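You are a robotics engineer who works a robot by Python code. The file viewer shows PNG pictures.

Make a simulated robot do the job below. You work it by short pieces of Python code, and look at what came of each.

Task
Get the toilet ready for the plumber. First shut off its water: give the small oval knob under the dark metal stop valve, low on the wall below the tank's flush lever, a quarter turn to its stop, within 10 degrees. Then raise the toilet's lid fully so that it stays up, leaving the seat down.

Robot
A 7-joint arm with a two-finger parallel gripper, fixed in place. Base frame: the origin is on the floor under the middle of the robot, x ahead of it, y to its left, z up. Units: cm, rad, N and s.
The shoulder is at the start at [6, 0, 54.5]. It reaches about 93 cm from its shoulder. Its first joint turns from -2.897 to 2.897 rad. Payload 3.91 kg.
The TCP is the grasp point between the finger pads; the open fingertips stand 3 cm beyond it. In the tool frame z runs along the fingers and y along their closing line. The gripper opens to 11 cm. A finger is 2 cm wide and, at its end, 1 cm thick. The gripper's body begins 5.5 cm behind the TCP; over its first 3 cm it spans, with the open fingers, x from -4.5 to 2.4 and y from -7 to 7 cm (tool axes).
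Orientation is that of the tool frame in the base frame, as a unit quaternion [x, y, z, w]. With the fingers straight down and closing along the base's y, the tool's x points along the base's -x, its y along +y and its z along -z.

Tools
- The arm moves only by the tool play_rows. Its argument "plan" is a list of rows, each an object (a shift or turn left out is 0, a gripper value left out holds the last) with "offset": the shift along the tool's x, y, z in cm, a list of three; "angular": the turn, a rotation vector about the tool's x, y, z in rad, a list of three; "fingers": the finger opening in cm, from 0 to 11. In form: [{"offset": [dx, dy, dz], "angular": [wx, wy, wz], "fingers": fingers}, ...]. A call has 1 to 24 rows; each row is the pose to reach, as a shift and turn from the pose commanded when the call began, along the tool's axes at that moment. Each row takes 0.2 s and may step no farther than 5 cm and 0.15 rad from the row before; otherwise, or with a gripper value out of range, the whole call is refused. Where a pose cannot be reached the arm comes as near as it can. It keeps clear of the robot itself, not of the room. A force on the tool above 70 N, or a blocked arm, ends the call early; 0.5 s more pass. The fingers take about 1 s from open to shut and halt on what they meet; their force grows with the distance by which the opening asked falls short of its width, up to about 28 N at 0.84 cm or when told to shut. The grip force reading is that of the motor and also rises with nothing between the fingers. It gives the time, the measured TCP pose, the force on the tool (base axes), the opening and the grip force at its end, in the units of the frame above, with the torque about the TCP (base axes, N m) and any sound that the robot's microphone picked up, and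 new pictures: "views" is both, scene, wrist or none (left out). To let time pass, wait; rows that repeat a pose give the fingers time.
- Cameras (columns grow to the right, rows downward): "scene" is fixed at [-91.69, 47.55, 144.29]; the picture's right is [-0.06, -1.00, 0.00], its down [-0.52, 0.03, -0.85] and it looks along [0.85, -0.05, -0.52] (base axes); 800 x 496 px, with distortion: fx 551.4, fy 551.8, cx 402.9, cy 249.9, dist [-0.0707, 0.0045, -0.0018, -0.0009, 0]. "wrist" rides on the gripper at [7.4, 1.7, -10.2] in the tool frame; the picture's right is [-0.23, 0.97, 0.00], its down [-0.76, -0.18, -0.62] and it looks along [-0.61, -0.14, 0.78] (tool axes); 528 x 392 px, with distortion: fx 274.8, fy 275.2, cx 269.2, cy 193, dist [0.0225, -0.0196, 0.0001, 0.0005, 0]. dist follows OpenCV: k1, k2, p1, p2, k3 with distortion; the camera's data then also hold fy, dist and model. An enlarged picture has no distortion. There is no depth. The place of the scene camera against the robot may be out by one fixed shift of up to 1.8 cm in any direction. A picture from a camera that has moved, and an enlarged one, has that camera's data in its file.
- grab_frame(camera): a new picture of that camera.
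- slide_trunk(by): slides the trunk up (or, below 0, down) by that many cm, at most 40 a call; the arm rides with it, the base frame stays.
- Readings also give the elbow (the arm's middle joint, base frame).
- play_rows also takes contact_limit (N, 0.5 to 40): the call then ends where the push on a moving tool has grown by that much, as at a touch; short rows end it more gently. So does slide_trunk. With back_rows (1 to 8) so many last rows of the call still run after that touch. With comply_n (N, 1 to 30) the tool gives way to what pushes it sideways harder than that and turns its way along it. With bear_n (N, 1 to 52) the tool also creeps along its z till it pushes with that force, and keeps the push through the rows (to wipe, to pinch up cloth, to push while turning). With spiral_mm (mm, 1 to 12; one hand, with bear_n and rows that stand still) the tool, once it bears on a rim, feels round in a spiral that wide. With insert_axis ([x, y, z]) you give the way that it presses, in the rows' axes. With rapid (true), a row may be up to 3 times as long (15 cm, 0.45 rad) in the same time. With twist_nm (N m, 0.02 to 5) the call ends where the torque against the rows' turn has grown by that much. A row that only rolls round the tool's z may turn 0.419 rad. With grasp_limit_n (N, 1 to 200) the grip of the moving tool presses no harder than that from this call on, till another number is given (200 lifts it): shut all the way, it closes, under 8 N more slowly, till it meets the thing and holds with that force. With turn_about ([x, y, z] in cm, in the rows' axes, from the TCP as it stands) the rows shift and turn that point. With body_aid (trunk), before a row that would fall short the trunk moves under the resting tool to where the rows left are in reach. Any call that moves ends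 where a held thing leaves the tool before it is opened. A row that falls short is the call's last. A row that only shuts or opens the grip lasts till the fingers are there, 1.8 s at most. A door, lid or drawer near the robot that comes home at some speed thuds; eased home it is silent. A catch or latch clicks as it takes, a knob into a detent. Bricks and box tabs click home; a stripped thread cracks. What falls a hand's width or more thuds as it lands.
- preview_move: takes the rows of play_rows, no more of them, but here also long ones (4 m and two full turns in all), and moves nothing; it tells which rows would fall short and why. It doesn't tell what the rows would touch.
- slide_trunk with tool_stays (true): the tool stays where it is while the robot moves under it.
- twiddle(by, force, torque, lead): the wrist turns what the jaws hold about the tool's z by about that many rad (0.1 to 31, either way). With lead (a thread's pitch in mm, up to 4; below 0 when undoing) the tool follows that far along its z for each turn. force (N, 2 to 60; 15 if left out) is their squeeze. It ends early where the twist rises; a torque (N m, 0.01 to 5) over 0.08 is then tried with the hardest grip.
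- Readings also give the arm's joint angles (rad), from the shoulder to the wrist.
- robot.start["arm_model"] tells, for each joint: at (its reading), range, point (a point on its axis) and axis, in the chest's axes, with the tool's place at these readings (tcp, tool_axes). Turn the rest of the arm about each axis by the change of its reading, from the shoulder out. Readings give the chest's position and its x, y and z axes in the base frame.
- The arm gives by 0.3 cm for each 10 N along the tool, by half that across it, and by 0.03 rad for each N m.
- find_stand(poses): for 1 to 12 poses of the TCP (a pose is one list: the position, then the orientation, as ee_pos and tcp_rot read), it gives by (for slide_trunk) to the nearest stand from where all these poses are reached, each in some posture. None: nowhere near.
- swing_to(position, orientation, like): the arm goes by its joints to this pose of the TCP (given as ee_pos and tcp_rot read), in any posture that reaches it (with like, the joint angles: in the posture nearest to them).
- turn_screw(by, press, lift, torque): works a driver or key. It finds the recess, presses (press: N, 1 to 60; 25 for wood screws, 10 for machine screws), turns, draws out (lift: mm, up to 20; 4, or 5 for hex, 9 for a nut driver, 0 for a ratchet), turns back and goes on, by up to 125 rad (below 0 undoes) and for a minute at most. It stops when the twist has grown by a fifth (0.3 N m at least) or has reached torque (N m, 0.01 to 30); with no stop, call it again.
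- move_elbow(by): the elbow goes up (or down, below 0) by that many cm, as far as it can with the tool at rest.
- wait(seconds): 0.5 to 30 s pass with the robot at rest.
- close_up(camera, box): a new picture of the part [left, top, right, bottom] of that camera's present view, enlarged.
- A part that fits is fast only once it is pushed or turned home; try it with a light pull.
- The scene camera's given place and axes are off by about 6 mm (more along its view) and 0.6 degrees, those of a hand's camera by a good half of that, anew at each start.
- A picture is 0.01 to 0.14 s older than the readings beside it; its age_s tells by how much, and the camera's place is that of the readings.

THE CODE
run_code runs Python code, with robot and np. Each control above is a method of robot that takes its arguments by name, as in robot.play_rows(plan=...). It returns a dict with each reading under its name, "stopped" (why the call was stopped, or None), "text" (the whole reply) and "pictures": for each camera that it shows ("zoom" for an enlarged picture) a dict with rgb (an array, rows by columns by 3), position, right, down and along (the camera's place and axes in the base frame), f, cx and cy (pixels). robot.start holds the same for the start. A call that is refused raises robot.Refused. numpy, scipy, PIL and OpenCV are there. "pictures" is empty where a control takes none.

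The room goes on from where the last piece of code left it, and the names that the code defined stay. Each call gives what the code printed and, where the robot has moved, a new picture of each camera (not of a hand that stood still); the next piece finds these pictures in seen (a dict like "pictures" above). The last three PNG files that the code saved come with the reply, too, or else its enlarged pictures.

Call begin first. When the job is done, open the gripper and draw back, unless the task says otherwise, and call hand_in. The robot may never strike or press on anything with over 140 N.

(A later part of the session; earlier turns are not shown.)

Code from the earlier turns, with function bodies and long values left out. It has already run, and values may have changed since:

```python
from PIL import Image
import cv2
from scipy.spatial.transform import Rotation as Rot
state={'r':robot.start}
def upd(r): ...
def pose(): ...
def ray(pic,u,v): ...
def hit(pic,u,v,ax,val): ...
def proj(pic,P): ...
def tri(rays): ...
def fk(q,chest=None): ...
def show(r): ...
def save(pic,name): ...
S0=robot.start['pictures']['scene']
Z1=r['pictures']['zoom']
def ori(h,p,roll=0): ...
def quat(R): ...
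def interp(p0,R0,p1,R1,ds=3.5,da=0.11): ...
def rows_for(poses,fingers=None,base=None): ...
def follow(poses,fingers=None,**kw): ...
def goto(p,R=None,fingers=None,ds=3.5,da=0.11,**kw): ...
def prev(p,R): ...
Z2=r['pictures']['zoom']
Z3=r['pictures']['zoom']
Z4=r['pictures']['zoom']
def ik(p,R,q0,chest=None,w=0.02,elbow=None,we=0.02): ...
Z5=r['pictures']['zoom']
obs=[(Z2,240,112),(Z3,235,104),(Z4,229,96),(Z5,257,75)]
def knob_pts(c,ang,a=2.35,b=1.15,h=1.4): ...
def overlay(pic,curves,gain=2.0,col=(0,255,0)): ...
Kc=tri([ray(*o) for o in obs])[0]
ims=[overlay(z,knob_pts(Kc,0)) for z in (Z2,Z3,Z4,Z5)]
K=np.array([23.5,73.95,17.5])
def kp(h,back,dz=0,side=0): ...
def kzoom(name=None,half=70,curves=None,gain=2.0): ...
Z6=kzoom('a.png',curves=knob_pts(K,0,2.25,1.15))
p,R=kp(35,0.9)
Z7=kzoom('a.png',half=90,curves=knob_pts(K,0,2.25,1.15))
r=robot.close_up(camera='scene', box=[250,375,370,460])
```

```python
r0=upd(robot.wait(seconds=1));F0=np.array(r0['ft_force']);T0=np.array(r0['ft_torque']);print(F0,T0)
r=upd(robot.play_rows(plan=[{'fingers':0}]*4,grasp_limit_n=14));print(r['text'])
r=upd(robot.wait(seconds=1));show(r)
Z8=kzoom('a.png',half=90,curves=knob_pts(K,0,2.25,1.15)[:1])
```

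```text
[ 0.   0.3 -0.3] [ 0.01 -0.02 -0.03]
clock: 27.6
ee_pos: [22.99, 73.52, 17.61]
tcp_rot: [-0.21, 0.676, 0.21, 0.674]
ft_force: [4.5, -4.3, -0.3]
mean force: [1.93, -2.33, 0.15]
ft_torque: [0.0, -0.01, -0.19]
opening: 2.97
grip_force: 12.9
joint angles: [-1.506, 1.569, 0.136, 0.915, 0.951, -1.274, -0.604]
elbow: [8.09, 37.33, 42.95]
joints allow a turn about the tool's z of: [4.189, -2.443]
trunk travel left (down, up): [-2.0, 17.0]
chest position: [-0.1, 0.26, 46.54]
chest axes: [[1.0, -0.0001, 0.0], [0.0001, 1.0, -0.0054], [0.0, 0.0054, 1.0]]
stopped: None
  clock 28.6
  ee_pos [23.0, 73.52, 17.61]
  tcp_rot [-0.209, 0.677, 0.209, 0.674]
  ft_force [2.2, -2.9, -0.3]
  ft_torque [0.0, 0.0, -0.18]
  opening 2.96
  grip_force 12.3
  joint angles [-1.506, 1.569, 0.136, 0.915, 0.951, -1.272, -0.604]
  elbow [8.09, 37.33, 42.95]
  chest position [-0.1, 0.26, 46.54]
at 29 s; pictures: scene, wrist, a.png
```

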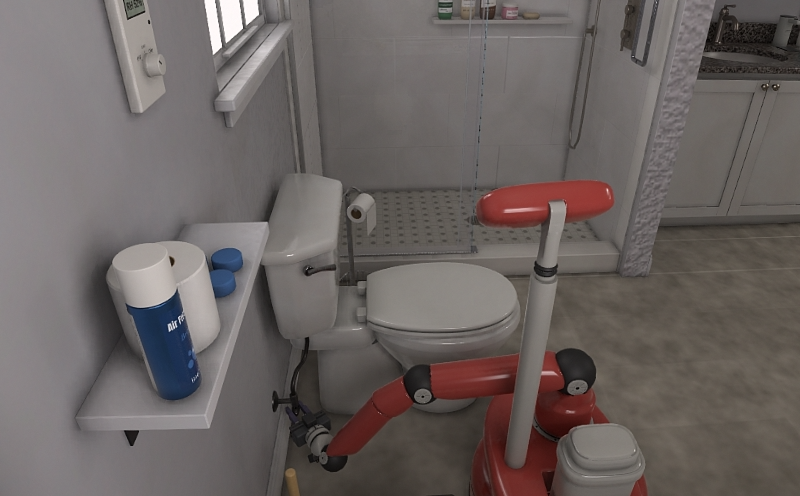

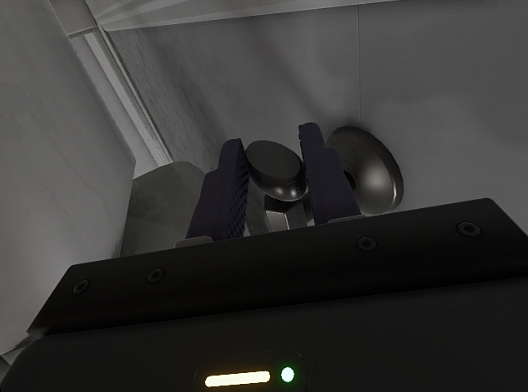

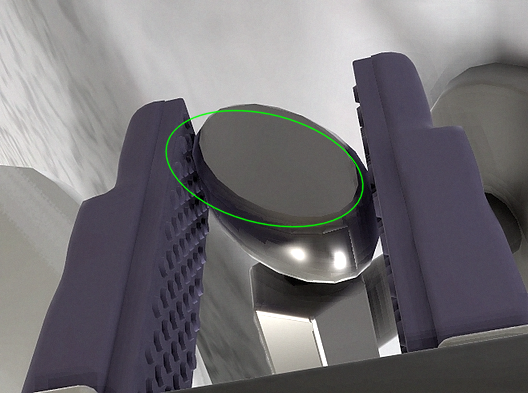

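```python
def rect(pic,z=16.85,c=None,half=3.2,n=400,gain=2.5):
    c=K if c is None else c
    g=np.linspace(-half,half,n);X,Y=np.meshgrid(c[0]+g,c[1]-g)
    uv=proj(pic,np.stack([X.ravel(),Y.ravel(),0*X.ravel()+z],1)).reshape(n,n,2).astype(np.float32)
    im=cv2.remap(pic['rgb'],uv[...,0],uv[...,1],cv2.INTER_CUBIC)
    im=np.clip(im.astype(float)*gain,0,255).astype(np.uint8).copy()
    for k in range(-3,4):
        a=int(round((k+half)/(2*half)*(n-1)))
        for j in range(-3,4):
            b=int(round((j+half)/(2*half)*(n-1)));cv2.circle(im,(a,b),1,(0,255,0),-1)
    return im
Image.fromarray(np.hstack([rect(Z6),rect(Z7),rect(Z8)])).save('a.png')
```

```text
at 29 s; pictures: a.png
```

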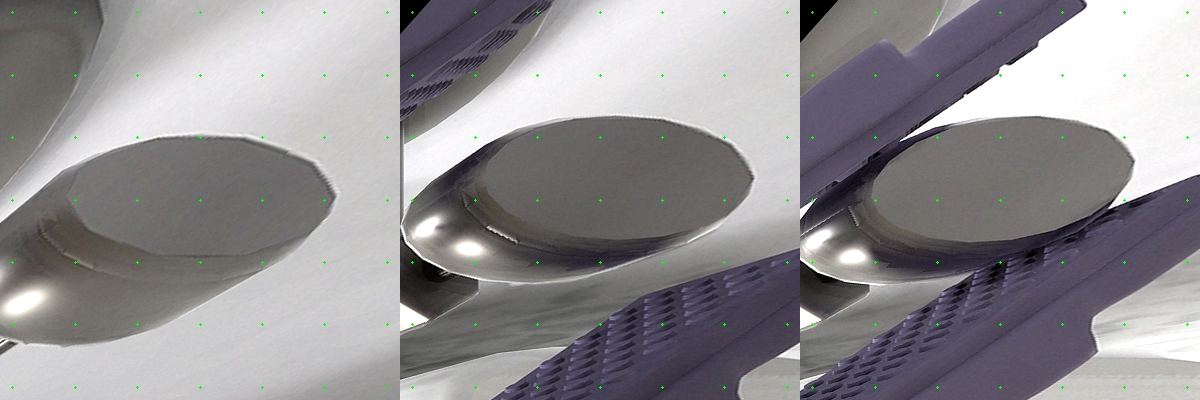

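```python
r=upd(robot.play_rows(plan=[{'fingers':0}]*4,grasp_limit_n=200));show(r)
def heading():
    p,R=pose();return np.degrees(np.arctan2(R[1,2],R[0,2]))
def turn(deg,step=2.5,tw=0.6,t=0.85):
    n=int(np.ceil(abs(deg)/step))
    rows=[{'angular':[-np.radians(deg)*k/n,0,0]} for k in range(1,n+1)]
    r=upd(robot.play_rows(plan=rows,turn_about=[0,0,t],twist_nm=tw));print('stopped',r['stopped'])
    r=upd(robot.wait(seconds=0.6))
    p,R=pose();F=np.array(r['ft_force'])-F0;T=np.array(r['ft_torque'])-T0
    Tk=T-np.cross(R[:,2]*t/100,F)
    print('h %.1f'%heading(),'axis',p+R[:,2]*t,'Ftool',R.T@F,'Tk',Tk,'open',r['opening'],'elbow',r['elbow'])
    return r
r=turn(15)
Z9=kzoom(half=90)
Image.fromarray(np.hstack([rect(Z8),rect(Z9)])).save('a.png')
```

```text
stopped: None
  clock 29.5
  ee_pos [23.02, 73.53, 17.61]
  tcp_rot [-0.208, 0.676, 0.21, 0.675]
  ft_force [5.5, -2.1, -0.5]
  ft_torque [-0.05, 0.01, -0.17]
  opening 2.92
  grip_force 26.4
  joint angles [-1.506, 1.573, 0.136, 0.909, 0.951, -1.276, -0.6]
  elbow [7.97, 37.16, 42.65]
  chest position [-0.09, 0.26, 46.54]
stopped None
h 49.2 axis [23.815 73.824 17.558] Ftool [-0.415 -6.019 -0.09 ] Tk [ 0.007 -0.008 -0.079] open 2.42 elbow [9.39, 37.44, 46.25]
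at 32 s; pictures: scene, wrist, a.png
```

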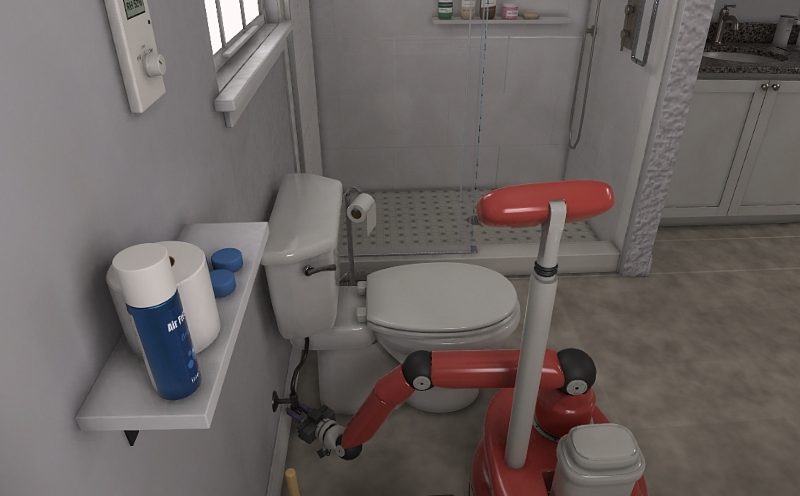

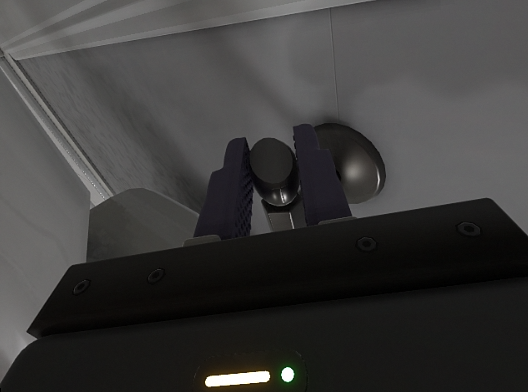

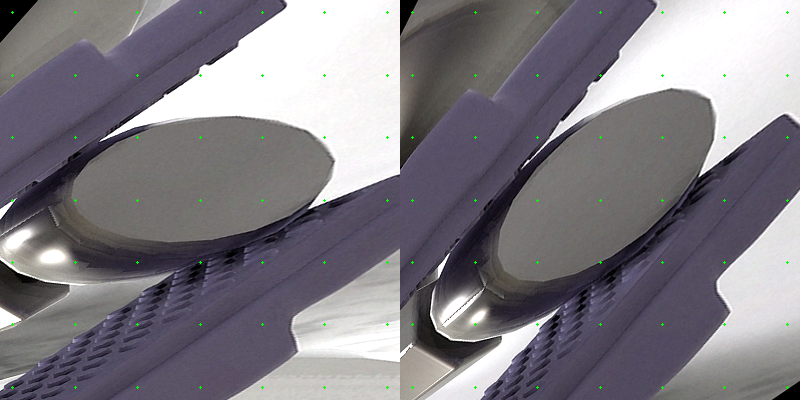

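```python
def ease(r,kk=0.015):
    p,R=pose();F=R.T@(np.array(r['ft_force'])-F0)
    off=np.clip(F*np.array([kk,kk,2*kk]),-0.3,0.3)
    return upd(robot.play_rows(plan=[{'offset':off.tolist()}]))
ease(r)
r=turn(15,tw=0.5)
ease(r)
r=turn(14,tw=0.5)
Z10=kzoom(half=90)
Image.fromarray(np.hstack([rect(Z9),rect(Z10)])).save('a.png')
```

```text
stopped None
h 64.2 axis [23.909 73.885 17.511] Ftool [-0.314 -5.589 -0.078] Tk [ 0.018  0.021 -0.072] open 2.42 elbow [11.36, 37.63, 47.59]
stopped None
h 78.5 axis [23.819 73.863 17.6  ] Ftool [-0.41  -4.743  0.759] Tk [ 0.027 -0.019 -0.08 ] open 2.42 elbow [12.98, 36.91, 48.08]
at 37 s; pictures: scene, wrist, a.png
```

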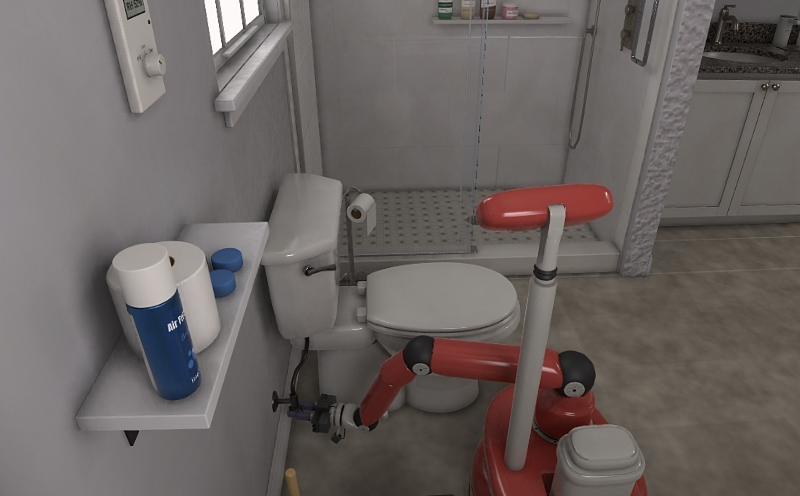

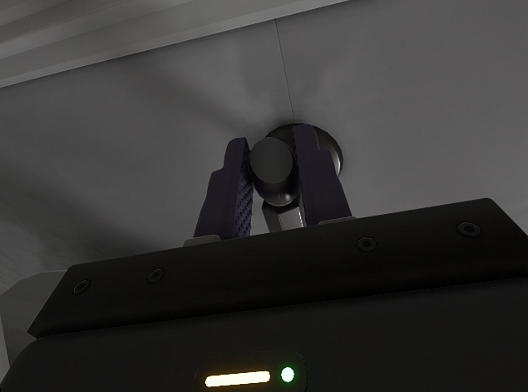

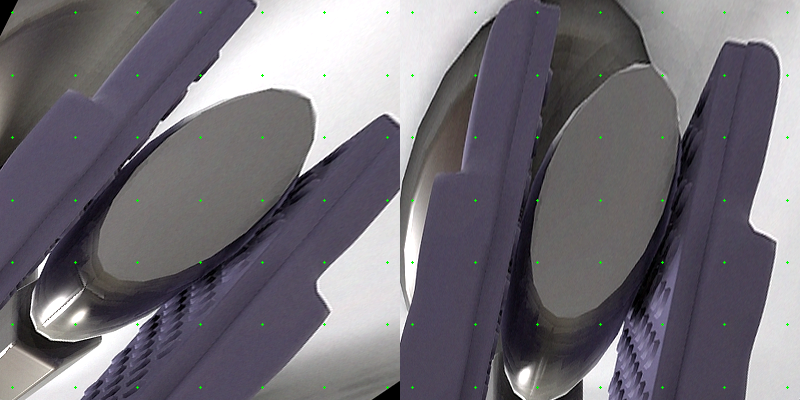

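```python
ease(r)
r=turn(13,step=2,tw=0.3)
ease(r)
for i in range(4):
    r=turn(3,step=1,tw=0.25)
    p,R=pose();F=np.array(r['ft_force'])-F0;Tk=np.array(r['ft_torque'])-T0-np.cross(R[:,2]*0.0085,F)
    if Tk[2]<-0.2: break
Z11=kzoom(half=90)
Image.fromarray(np.hstack([rect(Z10),rect(Z11)])).save('a.png')
```

```text
stopped None
h 91.5 axis [23.887 73.95  17.513] Ftool [-1.223 -3.798 -3.7  ] Tk [ 0.05  -0.01  -0.118] open 2.42 elbow [15.28, 36.52, 47.22]
stopped None
h 94.6 axis [23.922 73.797 17.54 ] Ftool [-0.308 -3.963 -0.619] Tk [ 0.047 -0.03  -0.086] open 2.42 elbow [15.45, 36.59, 46.7]
stopped None
h 97.5 axis [23.93  73.793 17.532] Ftool [-0.718 -3.998 -1.026] Tk [ 0.084 -0.031 -0.086] open 2.42 elbow [15.91, 36.61, 46.84]
stopped stopped in row 3: the torque grew by the amount asked; the commanded pose is now the measured one
h 99.1 axis [23.846 73.759 17.482] Ftool [-0.703  1.071 -2.258] Tk [ 0.034  0.019 -0.009] open 2.42 elbow [16.05, 36.27, 46.61]
stopped stopped in row 2: the torque grew by the amount asked; the commanded pose is now the measured one
h 99.1 axis [23.846 73.759 17.48 ] Ftool [-2.3    1.484 -1.687] Tk [-0.059 -0.013  0.037] open 2.42 elbow [16.05, 36.27, 46.61]
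at 46 s; pictures: scene, wrist, a.png
```

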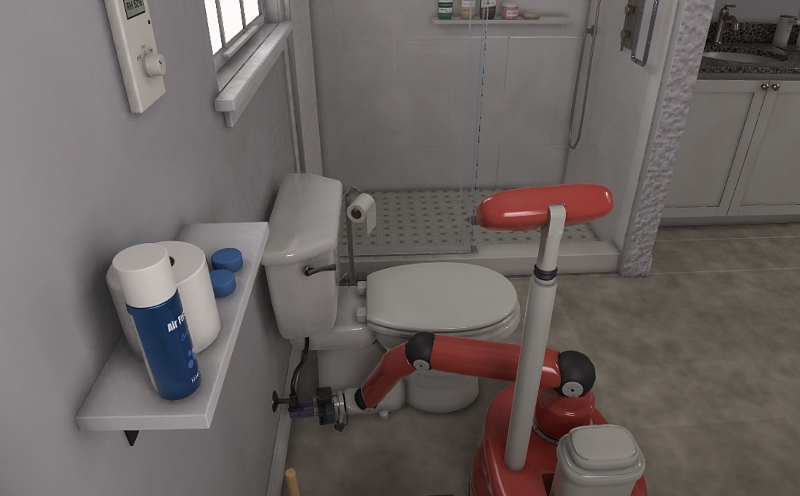

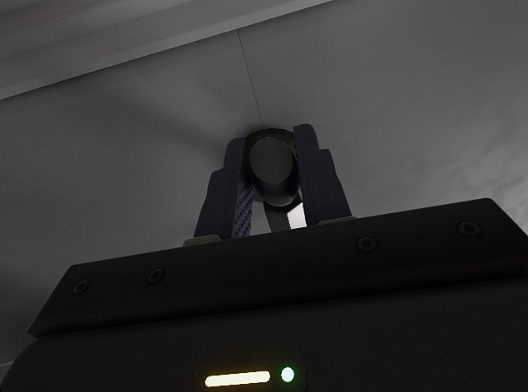

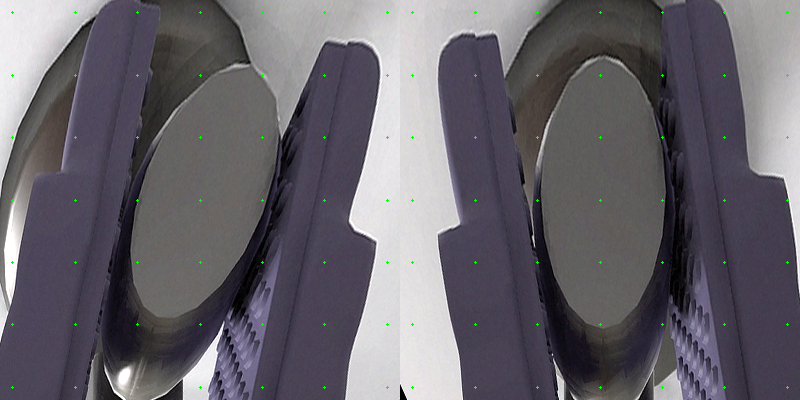

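```python
r=upd(robot.play_rows(plan=[{'fingers':5.5}]*3));show(r)
p,R=pose()
r=goto(p-R[:,2]*6.5,R,ds=1.2,contact_limit=6);show(r)
Z12=kzoom(half=70)
r=robot.close_up(camera='scene', box=[262,380,322,425]);
Image.fromarray(np.hstack([rect(Z11),rect(Z12)])).save('a.png');Image.fromarray(overlay(r['pictures']['zoom'],[],1.8)).save('b.png')
```

```text
stopped: None
  clock 47.0
  ee_pos [24.01, 72.96, 17.46]
  tcp_rot [-0.538, 0.459, 0.539, 0.458]
  ft_force [-0.1, 0.0, -0.4]
  ft_torque [0.02, -0.02, 0.01]
  opening 5.5
  grip_force 0.1
  joint angles [-1.312, 1.454, -0.206, 1.225, -0.457, -1.241, 0.387]
  elbow [16.05, 36.27, 46.61]
  chest position [0.07, 0.32, 45.7]
stopped: None
  clock 50.0
  ee_pos [25.19, 66.58, 17.52]
  tcp_rot [-0.538, 0.459, 0.539, 0.458]
  ft_force [0.0, -0.1, 0.8]
  ft_torque [0.02, -0.01, 0.04]
  opening 5.5
  grip_force 0.0
  joint angles [-1.278, 1.379, -0.215, 1.477, -0.487, -1.417, 0.321]
  elbow [17.65, 35.58, 49.22]
  chest position [0.08, 0.31, 45.7]
at 50 s; pictures: scene, wrist, a.png, b.png
```

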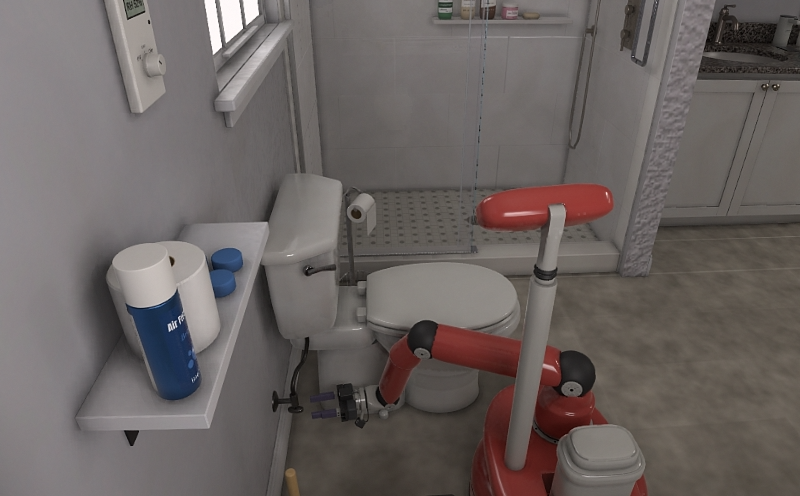

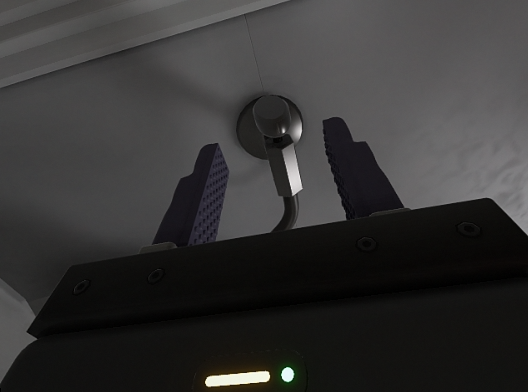

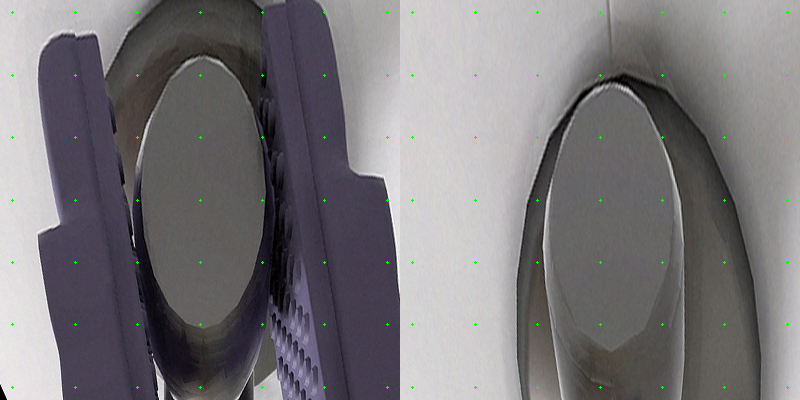

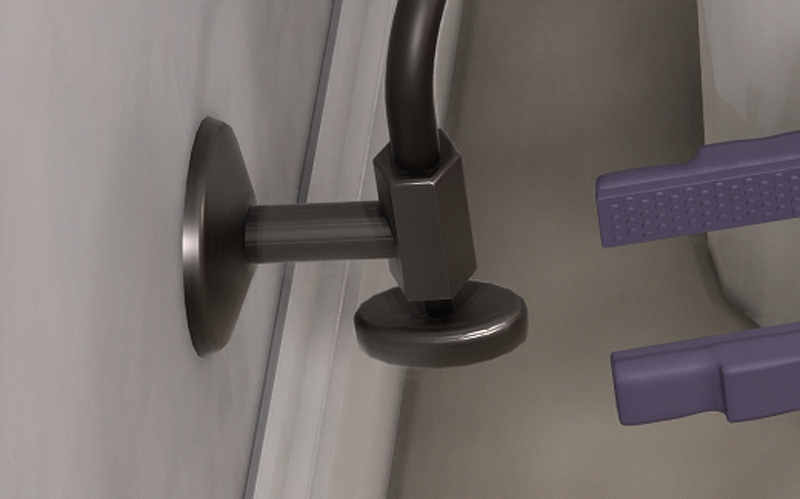

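```python
r=goto([19,63,20],ori(80,0),ds=2.5,da=0.08);show(r)
r=goto([16,57,28],ori(80,15));show(r)
r=goto([14,54,39],ori(80,32));show(r)
r=goto([14,48,56],ori(80,55));show(r)
```

```text
stopped: None
  clock 51.5
  ee_pos [18.74, 62.92, 20.06]
  tcp_rot [-0.457, 0.541, 0.451, 0.543]
  ft_force [-0.1, -0.4, -0.5]
  ft_torque [0.02, -0.03, 0.0]
  opening 5.5
  grip_force 0.1
  joint angles [-1.412, 1.23, -0.058, 1.817, 0.0, -1.478, 0.049]
  elbow [12.14, 36.09, 54.54]
  chest position [0.05, 0.22, 45.23]
stopped: None
  clock 52.6
  ee_pos [16.32, 56.71, 27.77]
  tcp_rot [-0.506, 0.608, 0.395, 0.467]
  ft_force [0.8, 0.2, -0.1]
  ft_torque [0.0, 0.03, -0.01]
  opening 5.5
  grip_force 0.1
  joint angles [-1.438, 0.866, -0.058, 2.194, -0.009, -1.236, 0.054]
  elbow [10.14, 30.93, 67.41]
  chest position [0.01, 0.21, 45.72]
stopped: None
  clock 53.8
  ee_pos [13.91, 54.15, 39.11]
  tcp_rot [-0.562, 0.67, 0.312, 0.372]
  ft_force [0.7, -0.3, -0.6]
  ft_torque [0.02, 0.01, 0.01]
  opening 5.5
  grip_force 0.0
  joint angles [-1.478, 0.391, -0.047, 2.269, 0.047, -0.534, -0.003]
  elbow [7.99, 17.34, 79.0]
  chest position [0.01, 0.18, 45.72]
stopped: None
  clock 55.9
  ee_pos [13.96, 48.23, 55.98]
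  tcp_rot [-0.615, 0.728, 0.194, 0.23]
  ft_force [-0.2, 0.8, -0.2]
  ft_torque [-0.03, 0.03, 0.0]
  opening 5.5
  grip_force 0.0
  joint angles [-1.679, -0.003, -0.267, 1.988, -0.014, 0.541, 0.017]
  elbow [6.6, 3.56, 83.51]
  chest position [-0.04, 0.16, 45.87]
at 56 s; pictures: scene, wrist
```

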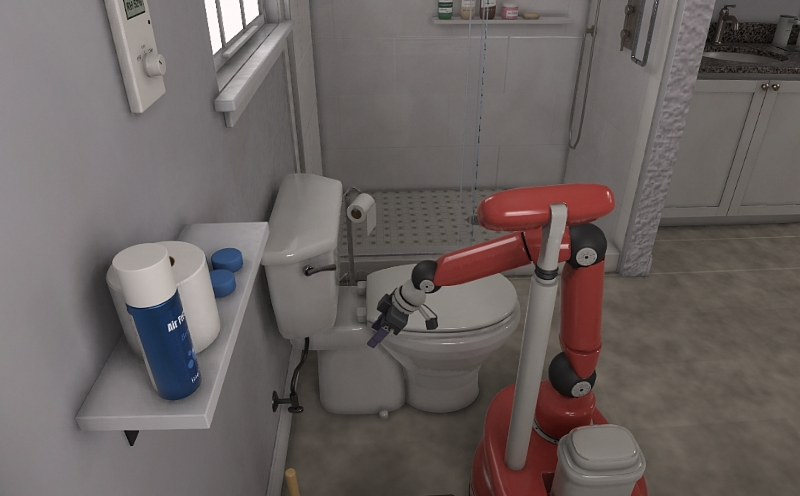

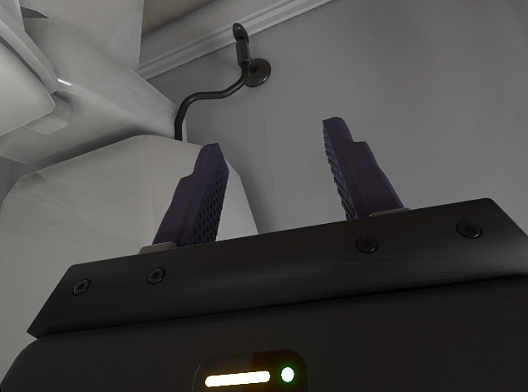

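```python
r=upd(robot.slide_trunk(by=9));show(r)
r=goto([22,42,72],ori(50,75),fingers=11);show(r)
V1=robot.grab_frame(camera='wrist')['pictures']['wrist'];save(V1,'a.png')
r=goto([33,28,80],ori(0,90));show(r)
V2=robot.grab_frame(camera='wrist')['pictures']['wrist']
```

```text
stopped: None
  clock 57.6
  ee_pos [13.83, 48.13, 64.89]
  tcp_rot [-0.615, 0.728, 0.194, 0.23]
  ft_force [-0.9, 1.0, -0.5]
  ft_torque [0.04, -0.01, -0.04]
  opening 5.5
  grip_force 0.1
  joint angles [-1.632, -0.005, -0.22, 1.988, -0.014, 0.545, 0.017]
  elbow [6.82, 3.6, 92.23]
  chest position [0.01, 0.17, 54.67]
stopped: None
  clock 59.2
  ee_pos [22.03, 41.97, 72.03]
  tcp_rot [-0.417, 0.9, 0.055, 0.116]
  ft_force [-0.1, -1.1, 0.1]
  ft_torque [0.02, -0.01, 0.02]
  opening 10.97
  grip_force 0.0
  joint angles [-1.52, 0.033, -0.283, 1.648, -0.086, 1.218, 0.391]
  elbow [7.27, 4.62, 91.77]
  chest position [0.03, 0.17, 54.67]
stopped: None
  clock 62.2
  ee_pos [32.94, 28.08, 80.05]
  tcp_rot [0.001, 1.0, -0.002, 0.001]
  ft_force [-0.7, 0.1, 0.0]
  ft_torque [0.0, -0.03, 0.02]
  opening 10.97
  grip_force 0.1
  joint angles [-1.257, 0.04, -0.473, 1.391, 0.014, 1.714, 0.785]
  elbow [9.2, 4.21, 91.96]
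  chest position [0.06, 0.15, 54.67]
at 62 s; pictures: scene, wrist, a.png
```

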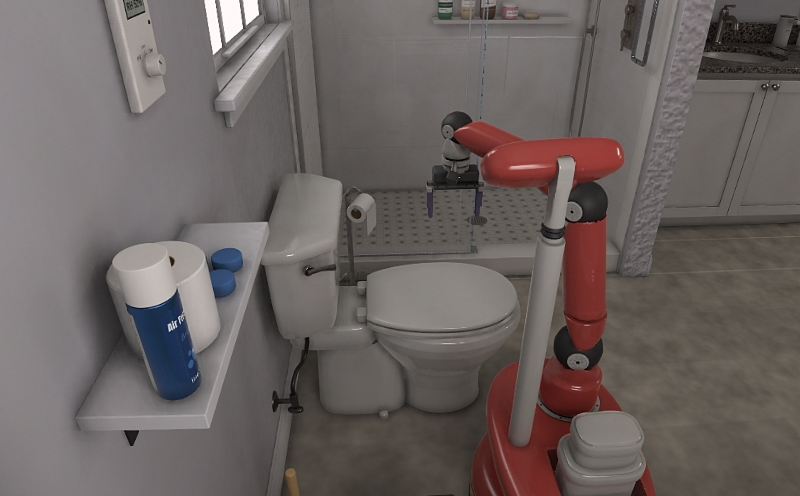

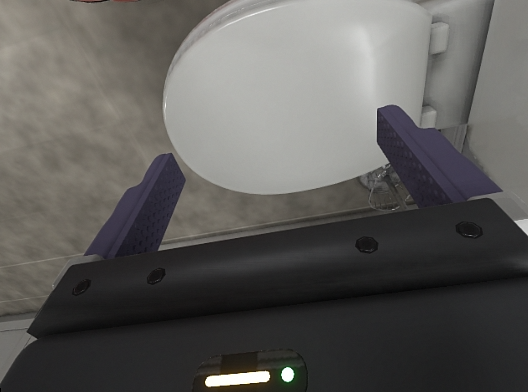

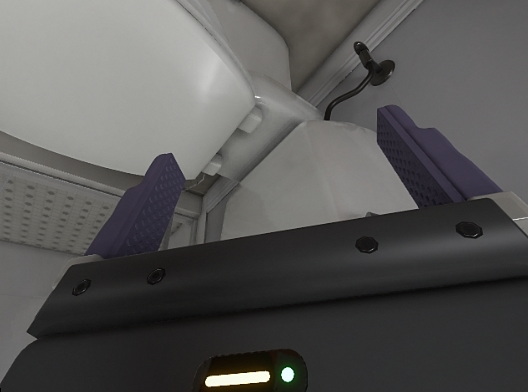

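```python
def wz(box): return robot.close_up(camera='wrist',box=box)['pictures']['zoom']
def wf(): return robot.grab_frame(camera='wrist')['pictures']['wrist']
H1=wz([370,0,528,135]);save(H1,'a.png')
r=goto([46,15,75],ori(60,80));show(r)
r=goto([46.5,12,72],ori(90,75));show(r)
V3=wf();save(V3,'b.png')
H2=wz([180,70,380,220]);save(H2,'c.png')
```

```text
stopped: None
  clock 64.7
  ee_pos [46.0, 15.06, 75.27]
  tcp_rot [-0.5, 0.861, 0.045, 0.079]
  ft_force [-0.9, 0.3, -0.3]
  ft_torque [0.01, 0.04, 0.0]
  opening 10.97
  grip_force 0.1
  joint angles [-0.937, 0.052, -0.674, 1.539, 0.161, 1.433, -0.798]
  elbow [10.82, 2.61, 91.51]
  chest position [0.02, 0.07, 54.76]
stopped: None
  clock 66.0
  ee_pos [46.55, 12.1, 71.75]
  tcp_rot [0.702, -0.7, -0.092, -0.09]
  ft_force [0.6, -0.8, -0.3]
  ft_torque [0.0, 0.02, 0.0]
  opening 10.97
  grip_force 0.0
  joint angles [-0.805, 0.084, -0.689, 1.62, 0.312, 1.436, -1.496]
  elbow [11.99, 2.33, 91.69]
  chest position [0.03, 0.07, 54.76]
at 66 s; pictures: scene, wrist, a.png, b.png, c.png
```

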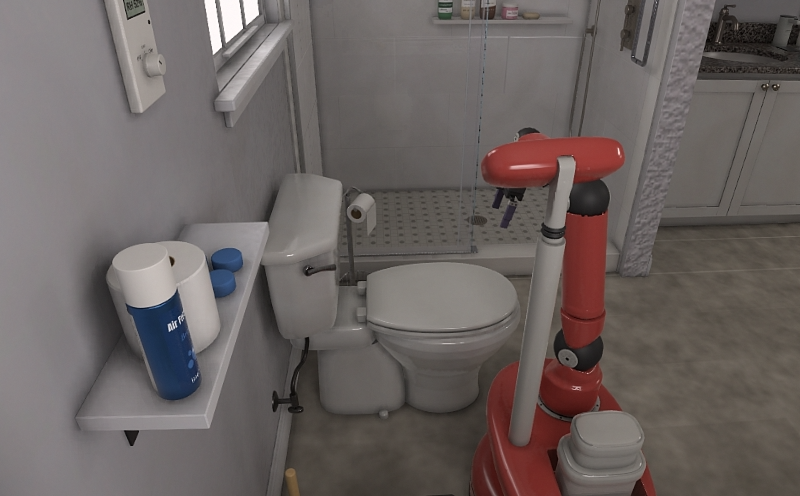

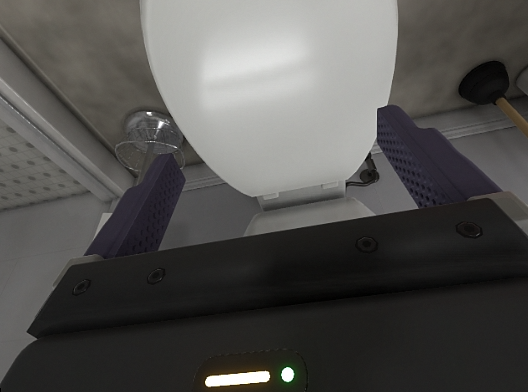

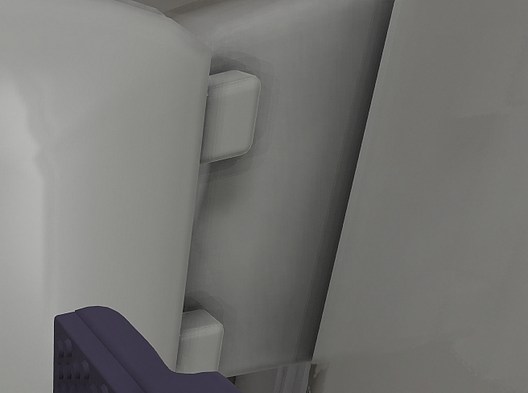

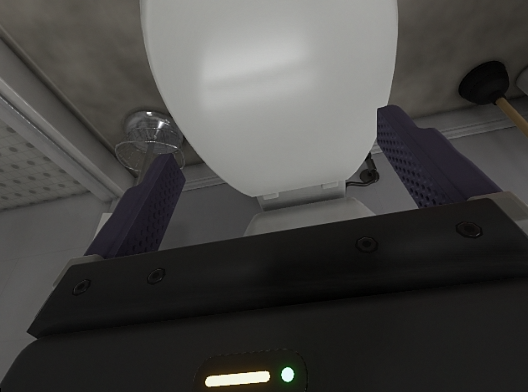

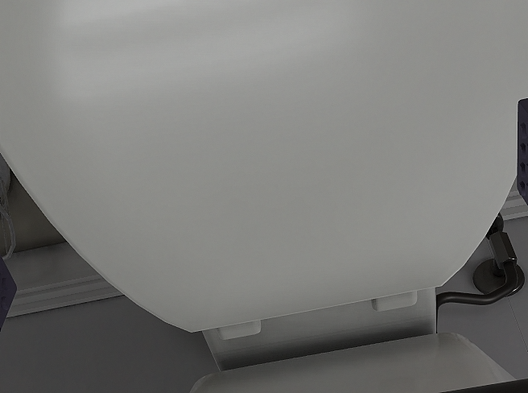

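```python
prev([46,-8,50],ori(90,25))
r=goto([46.5,-6,62],ori(90,55));show(r)
V4=wf();save(V4,'a.png')
r=goto([46.5,-8,48],ori(90,25));show(r)
V5=wf()
```

```text
every row is in reach
stopped: None
  clock 67.8
  ee_pos [46.5, -6.3, 61.96]
  tcp_rot [-0.673, 0.675, 0.214, 0.214]
  ft_force [-0.7, 1.0, 0.3]
  ft_torque [0.0, -0.02, 0.0]
  opening 10.97
  grip_force 0.1
  joint angles [-0.337, 0.312, -0.922, 1.812, 0.74, 1.566, -2.344]
  elbow [19.53, 1.53, 89.66]
  chest position [0.05, 0.02, 54.72]
stopped: None
  clock 69.2
  ee_pos [46.35, -7.92, 48.04]
  tcp_rot [0.597, -0.596, -0.378, -0.381]
  ft_force [0.1, 0.4, -0.4]
  ft_torque [-0.02, 0.07, -0.01]
  opening 10.97
  grip_force 0.0
  joint angles [0.19, 0.689, -0.508, 1.895, 1.026, 1.728, -2.796]
  elbow [31.44, -7.11, 81.65]
  chest position [0.11, -0.03, 54.6]
at 69 s; pictures: scene, wrist, a.png
```

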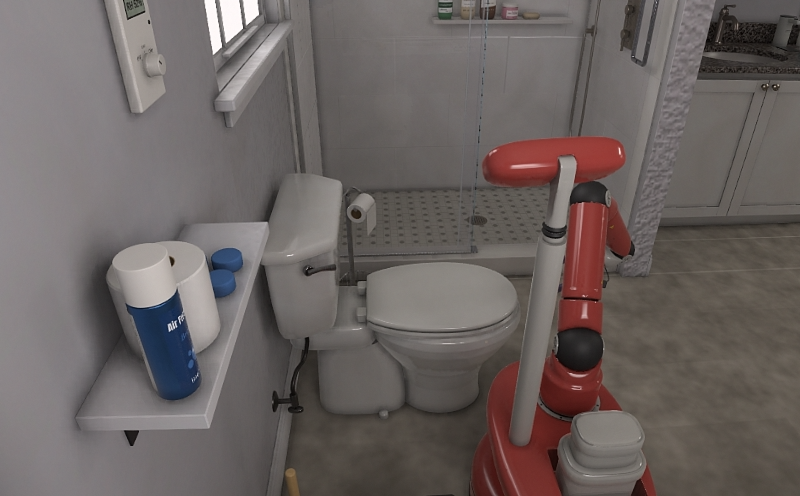

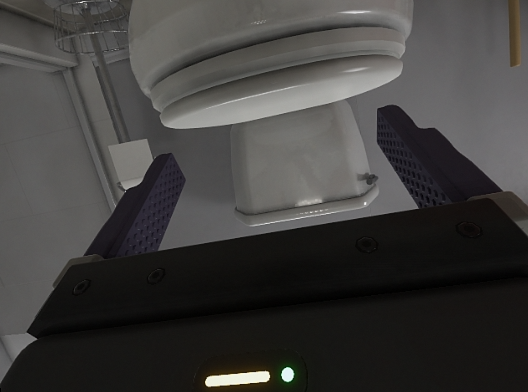

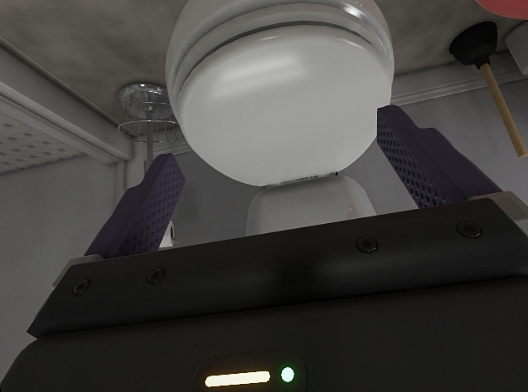

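```python
def virt(pic,target,f,W=800,H=500,gain=1.4):
    o=np.array(pic['position'],float);a=np.array(target,float)-o;a/=np.linalg.norm(a)
    rt=np.cross(a,[0,0,1]);rt/=np.linalg.norm(rt);dn=np.cross(a,rt)
    U,Vv=np.meshgrid(np.arange(W)-W/2,np.arange(H)-H/2)
    P=o+10*(a+U.reshape(-1,1)/f*rt+Vv.reshape(-1,1)/f*dn)
    uv=proj(pic,P).reshape(H,W,2).astype(np.float32)
    im=cv2.remap(pic['rgb'],uv[...,0],uv[...,1],cv2.INTER_CUBIC)
    im=np.clip(im.astype(float)*gain,0,255).astype(np.uint8)
    return dict(rgb=im,position=o,right=rt,down=dn,along=a,f=f,cx=W/2,cy=H/2)
E1=wz([120,0,420,150])
VE1=virt(E1,[46.5,5,40],800);save(VE1,'a.png');print(VE1['position'],VE1['along'])
def top(pic,z,x0=20,x1=72,y0=-3,y1=65,s=8,gain=1.3):
    X,Y=np.meshgrid(np.arange(x0,x1,1/s),np.arange(y1,y0,-1/s))
    P=np.stack([X.ravel(),Y.ravel(),0*X.ravel()+z],1)
    uv=proj(pic,P).reshape(*X.shape,2).astype(np.float32)
    im=cv2.remap(pic['rgb'],uv[...,0],uv[...,1],cv2.INTER_CUBIC)
    im=np.clip(im.astype(float)*gain,0,255).astype(np.uint8).copy()
    for x in range(int(np.ceil(x0/5)*5),x1,5):
        for y in range(int(np.ceil(y0/5)*5),y1,5):
            cv2.circle(im,(int((x-x0)*s),int((y1-y)*s)),2 if (x%10==0 and y%10==0) else 1,(0,255,0),-1)
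    return im
Image.fromarray(np.hstack([top(v,42) for v in (V2,V3,V4)])).save('b.png')
print(tri([ray(H1,258,80),ray(H2,416,304)]))
print(tri([ray(H1,250,152),ray(H2,378,310)]))
print(tri([ray(H1,222,325),ray(H2,260,333)]))
```

```text
[ 44.63 -20.21  45.7 ] [ 0.072  0.973 -0.22 ]
(array([37.996, 54.924, 41.179]), [0.11869383695865271, 0.11869383695866585])
(array([41.449, 54.958, 41.2  ]), [0.2807981530818106, 0.2807981530818026])
(array([51.974, 54.989, 41.216]), [0.03366708243129546, 0.03366708243130279])
at 69 s; pictures: a.png, b.png
```

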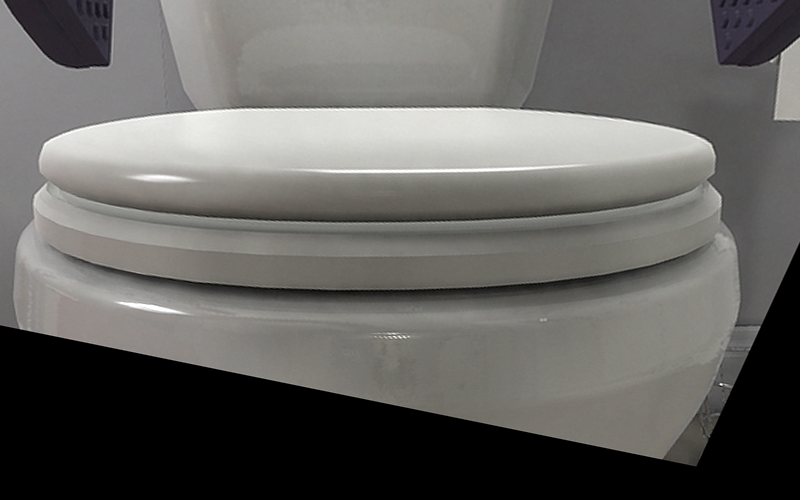

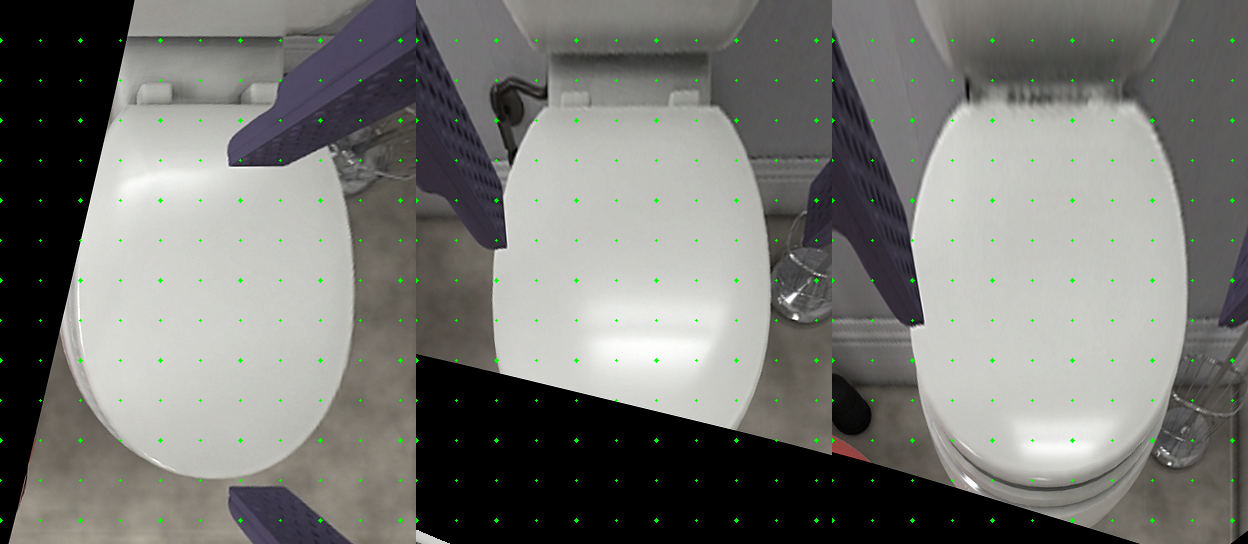

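```python
XC=46.9;HY,HZ=52.8,41.2
def lidpose(th,phi,w,d=3.5,yaw=0):
    # lower pad's tip edge lies on the lid's underside, d from the front edge
    t=np.radians(th);er=np.array([0,-np.cos(t),np.sin(t)]);en=np.array([0,np.sin(t),np.cos(t)])
    tip=np.array([XC,HY,HZ])+er*(HY-5.4-d)+en*(-0.4)
    R=ori(90,phi,90)
    R=Rot.from_rotvec(en*np.radians(-yaw)).as_matrix()@R
    return tip-R[:,2]*3+R[:,1]*w/2,R
for cz in (54.6,63):
  q=np.array(state['r']['joint angles']);q[6]+=np.pi/2
  print(cz)
  for th in range(0,106,15):
    p,R=lidpose(th,10+th*0.42,4.5)
    q,e,pts=ik(p,R,q,chest=np.array([0,0,cz]),w=0.3)
    print(th,p,q,round(e,2),pts[3])
# tank front / top
for uv in [(340,248),(342,183),(262,262),(335,325)]:
    print(uv,hit(S0,*uv,0,25),hit(S0,*uv,0,69))
for uv in [(236,208),(378,183),(248,226),(365,205)]:
    print(uv,hit(V5,*uv,1,60))
```

```text
54.6
0 [46.9    6.336 43.537] [ 0.073  0.802 -0.303  2.052  1.311  1.687 -1.33 ] 0.0 [35.166 -3.328 78.091]
15 [46.9    8.044 55.177] [-0.018  0.465 -0.351  2.081  1.256  1.624 -1.024] 0.0 [25.886 -1.016 86.517]
30 [46.9   12.677 66.034] [-0.133  0.205 -0.319  1.988  1.2    1.519 -0.642] 0.0 [17.076  0.23  90.571]
45 [46.9   19.936 75.379] [-0.265  0.085 -0.23   1.782  1.111  1.406 -0.245] 0.0 [12.729  0.89  91.629]
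60 [46.9   29.349 82.586] [-0.425  0.122 -0.143  1.473  0.959  1.328  0.148] 0.0 [13.657  2.86  91.344]
75 [46.9   40.296 87.174] [-0.635  0.319 -0.135  1.02   0.771  1.363  0.528] 0.0 [18.525  8.614 89.016]
90 [46.9   52.052 88.834] [-0.776  0.748 -0.189  0.214  0.686  1.595  0.913] 1.6 [26.511 19.193 79.577]
105 [46.9   63.839 87.457] [-0.926  0.829 -0.199  0.211  0.564  1.439  0.989] 6.91 [24.604 23.563 77.212]
63
0 [46.9    6.336 43.537] [ 0.107  1.013 -0.256  1.974  1.339  1.645 -1.457] 0.0 [39.327 -4.614 79.753]
15 [46.9    8.044 55.177] [ 0.011  0.658 -0.318  2.095  1.296  1.582 -1.221] 0.0 [31.619 -1.533 90.485]
30 [46.9   12.677 66.034] [-0.121  0.344 -0.316  2.088  1.25   1.464 -0.871] 0.0 [21.923  0.688 97.084]
45 [46.9   19.936 75.379] [-0.269  0.154 -0.242  1.953  1.172  1.317 -0.47 ] 0.0 [15.159  1.545 99.476]
60 [46.9   29.349 82.586] [-0.436  0.13  -0.153  1.706  1.025  1.195 -0.062] 0.0 [13.889  3.028 99.681]
75 [46.9   40.296 87.174] [-0.643  0.263 -0.126  1.347  0.819  1.163  0.335] 0.0 [16.876  7.579 98.217]
90 [46.9   52.052 88.834] [-0.835  0.57  -0.185  0.782  0.662  1.312  0.692] 0.01 [22.074 16.777 92.567]
105 [46.9   63.839 87.457] [-0.928  0.917 -0.221  0.212  0.585  1.431  0.955] 3.68 [25.736 25.04  82.892]
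(340, 248) [25.    56.202 73.779] [69.    59.464 47.191]
(342, 183) [25.    54.715 91.211] [69.    57.416 71.197]
(262, 262) [25.    75.771 70.394] [69.    86.412 42.53 ]
(335, 325) [25.    59.011 49.603] [69.    63.332 13.9  ]
(236, 208) [67.393 60.    66.678]
(378, 183) [24.735 60.    66.626]
(248, 226) [64.993 60.    73.09 ]
(365, 205) [29.101 60.    72.53 ]
at 69 s; pictures: none, as the robot has not moved
```

```python
r=upd(robot.slide_trunk(by=8));show(r)
r=goto([XC,-7,50],ori(90,15,90),fingers=5,da=0.13);show(r)
def tip_pose(tip,R,w): return np.array(tip,float)-R[:,2]*3+R[:,1]*w/2
def tip_now():
    p,R=pose();return p+R[:,2]*3-R[:,1]*state['r']['opening']/2
R10=ori(90,10,90)
r=goto(tip_pose([XC,2,41.0],R10,5),R10,ds=1.5,contact_limit=5);show(r);print(tip_now())
W=wf();u,v=proj(W,tip_now()+[0,2,0.5])[0];print(u,v)
Z=wz([int(u-80),max(0,int(v-70)),int(u+80),max(0,int(v-70))+140])
VE2=virt(Z,tip_now()+[0,2,0.5],1500);save(VE2,'a.png')
Z=robot.close_up(camera='scene', box=[470,265,560,325])['pictures']['zoom'];save(Z,'b.png')
```

```text
stopped: None
  clock 70.7
  ee_pos [46.48, -7.86, 55.93]
  tcp_rot [0.598, -0.596, -0.378, -0.38]
  ft_force [1.1, -0.3, -0.2]
  ft_torque [-0.01, 0.0, -0.03]
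  opening 10.97
  grip_force 0.0
  joint angles [0.192, 0.688, -0.504, 1.897, 1.025, 1.724, -2.793]
  elbow [31.71, -6.62, 89.26]
  chest position [0.12, -0.02, 62.68]
stopped: None
  clock 74.3
  ee_pos [46.73, -7.06, 50.02]
  tcp_rot [0.002, 0.792, 0.61, -0.002]
  ft_force [1.6, -1.5, -0.4]
  ft_torque [-0.03, 0.0, -0.02]
  opening 5.02
  grip_force 0.0
  joint angles [0.295, 0.876, -0.372, 1.859, 1.087, 1.772, -1.323]
  elbow [35.24, -10.29, 83.69]
  chest position [0.13, -0.03, 62.64]
stopped: None
  clock 78.3
  ee_pos [47.08, -0.45, 44.0]
  tcp_rot [0.0, 0.769, 0.639, -0.001]
  ft_force [-0.3, 0.0, -0.2]
  ft_torque [0.01, 0.0, -0.01]
  opening 5.02
  grip_force 0.0
  joint angles [0.244, 1.007, -0.271, 1.897, 1.203, 1.693, -1.422]
  elbow [38.31, -9.24, 79.57]
  chest position [0.15, -0.01, 62.73]
[47.072  2.04  40.983]
242.27594364451963 142.53423294120336
at 78 s; pictures: scene, wrist, a.png, b.png
```

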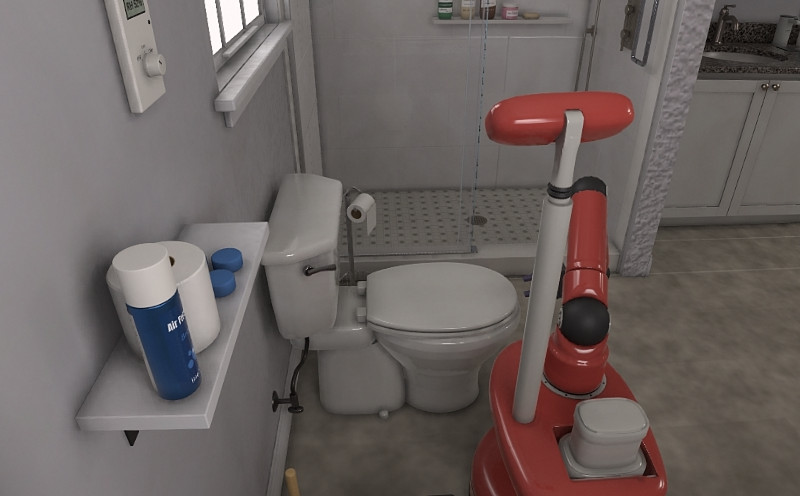

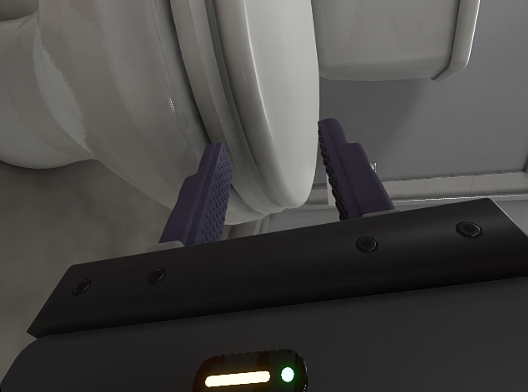

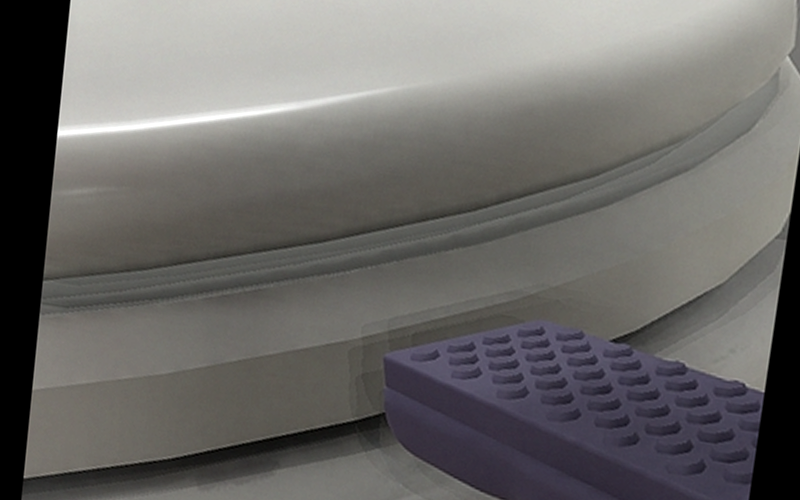

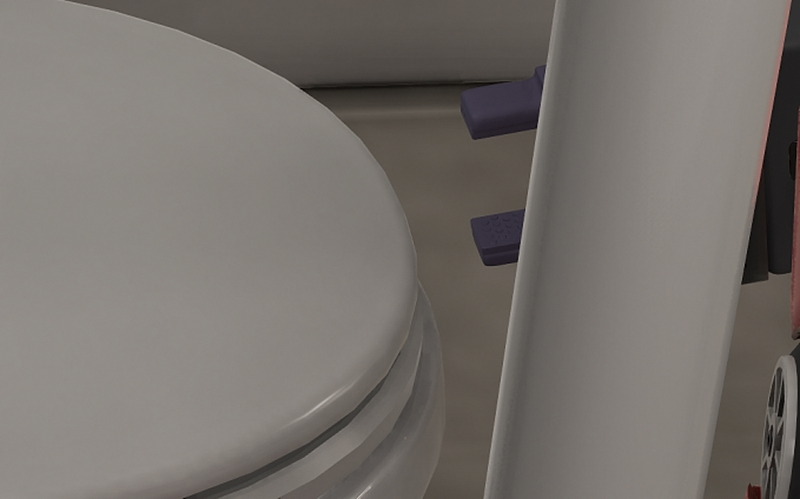

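```python
t=tip_now()
print(proj(VE2,[t+[-1,0,0],t+[1,0,0]]))
for y in (5.4,6,6.5):
  for z in (40.4,40.8,41.2):
    print(y,z,proj(VE2,[[XC,y,z]]))
r0=upd(robot.wait(seconds=1));F0=np.array(r0['ft_force']);T0=np.array(r0['ft_torque']);print(F0,T0)
r=goto(tip_pose([XC,4.4,41.0],R10,5),R10,ds=0.5,contact_limit=3);show(r);print(tip_now())
def tipview(name,f=1500):
    W=wf();u,v=proj(W,tip_now()+[0,0.5,0.5])[0]
    Z=wz([int(u-80),max(0,int(v-80)),int(u+80),max(0,int(v-80))+160])
    V=virt(Z,tip_now()+[0,0.5,0.5],f);save(V,name);return V
VE3=tipview('a.png')
```

```text
[[404.529 374.09 ]
 [568.203 336.521]]
5.4 40.4 [[336.878 298.881]]
5.4 40.8 [[336.389 269.029]]
5.4 41.2 [[335.893 238.711]]
6 40.4 [[316.648 282.726]]
6 40.8 [[316.02  253.529]]
6 41.2 [[315.382 223.89 ]]
6.5 40.4 [[300.572 269.887]]
6.5 40.8 [[299.838 241.217]]
6.5 41.2 [[299.094 212.12 ]]
[ 0.4 -0.5  0.4] [-0.01  0.   -0.01]
stopped: None
  clock 80.8
  ee_pos [46.97, 1.94, 44.15]
  tcp_rot [-0.002, 0.763, 0.646, 0.002]
  ft_force [-0.7, 0.0, -0.3]
  ft_torque [-0.04, 0.01, -0.02]
  opening 5.02
  grip_force 0.1
  joint angles [0.223, 1.0, -0.239, 1.937, 1.236, 1.665, -1.442]
  elbow [38.69, -8.24, 79.61]
  chest position [0.15, -0.01, 62.72]
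[46.986  4.485 41.18 ]
at 81 s; pictures: scene, wrist, a.png
```

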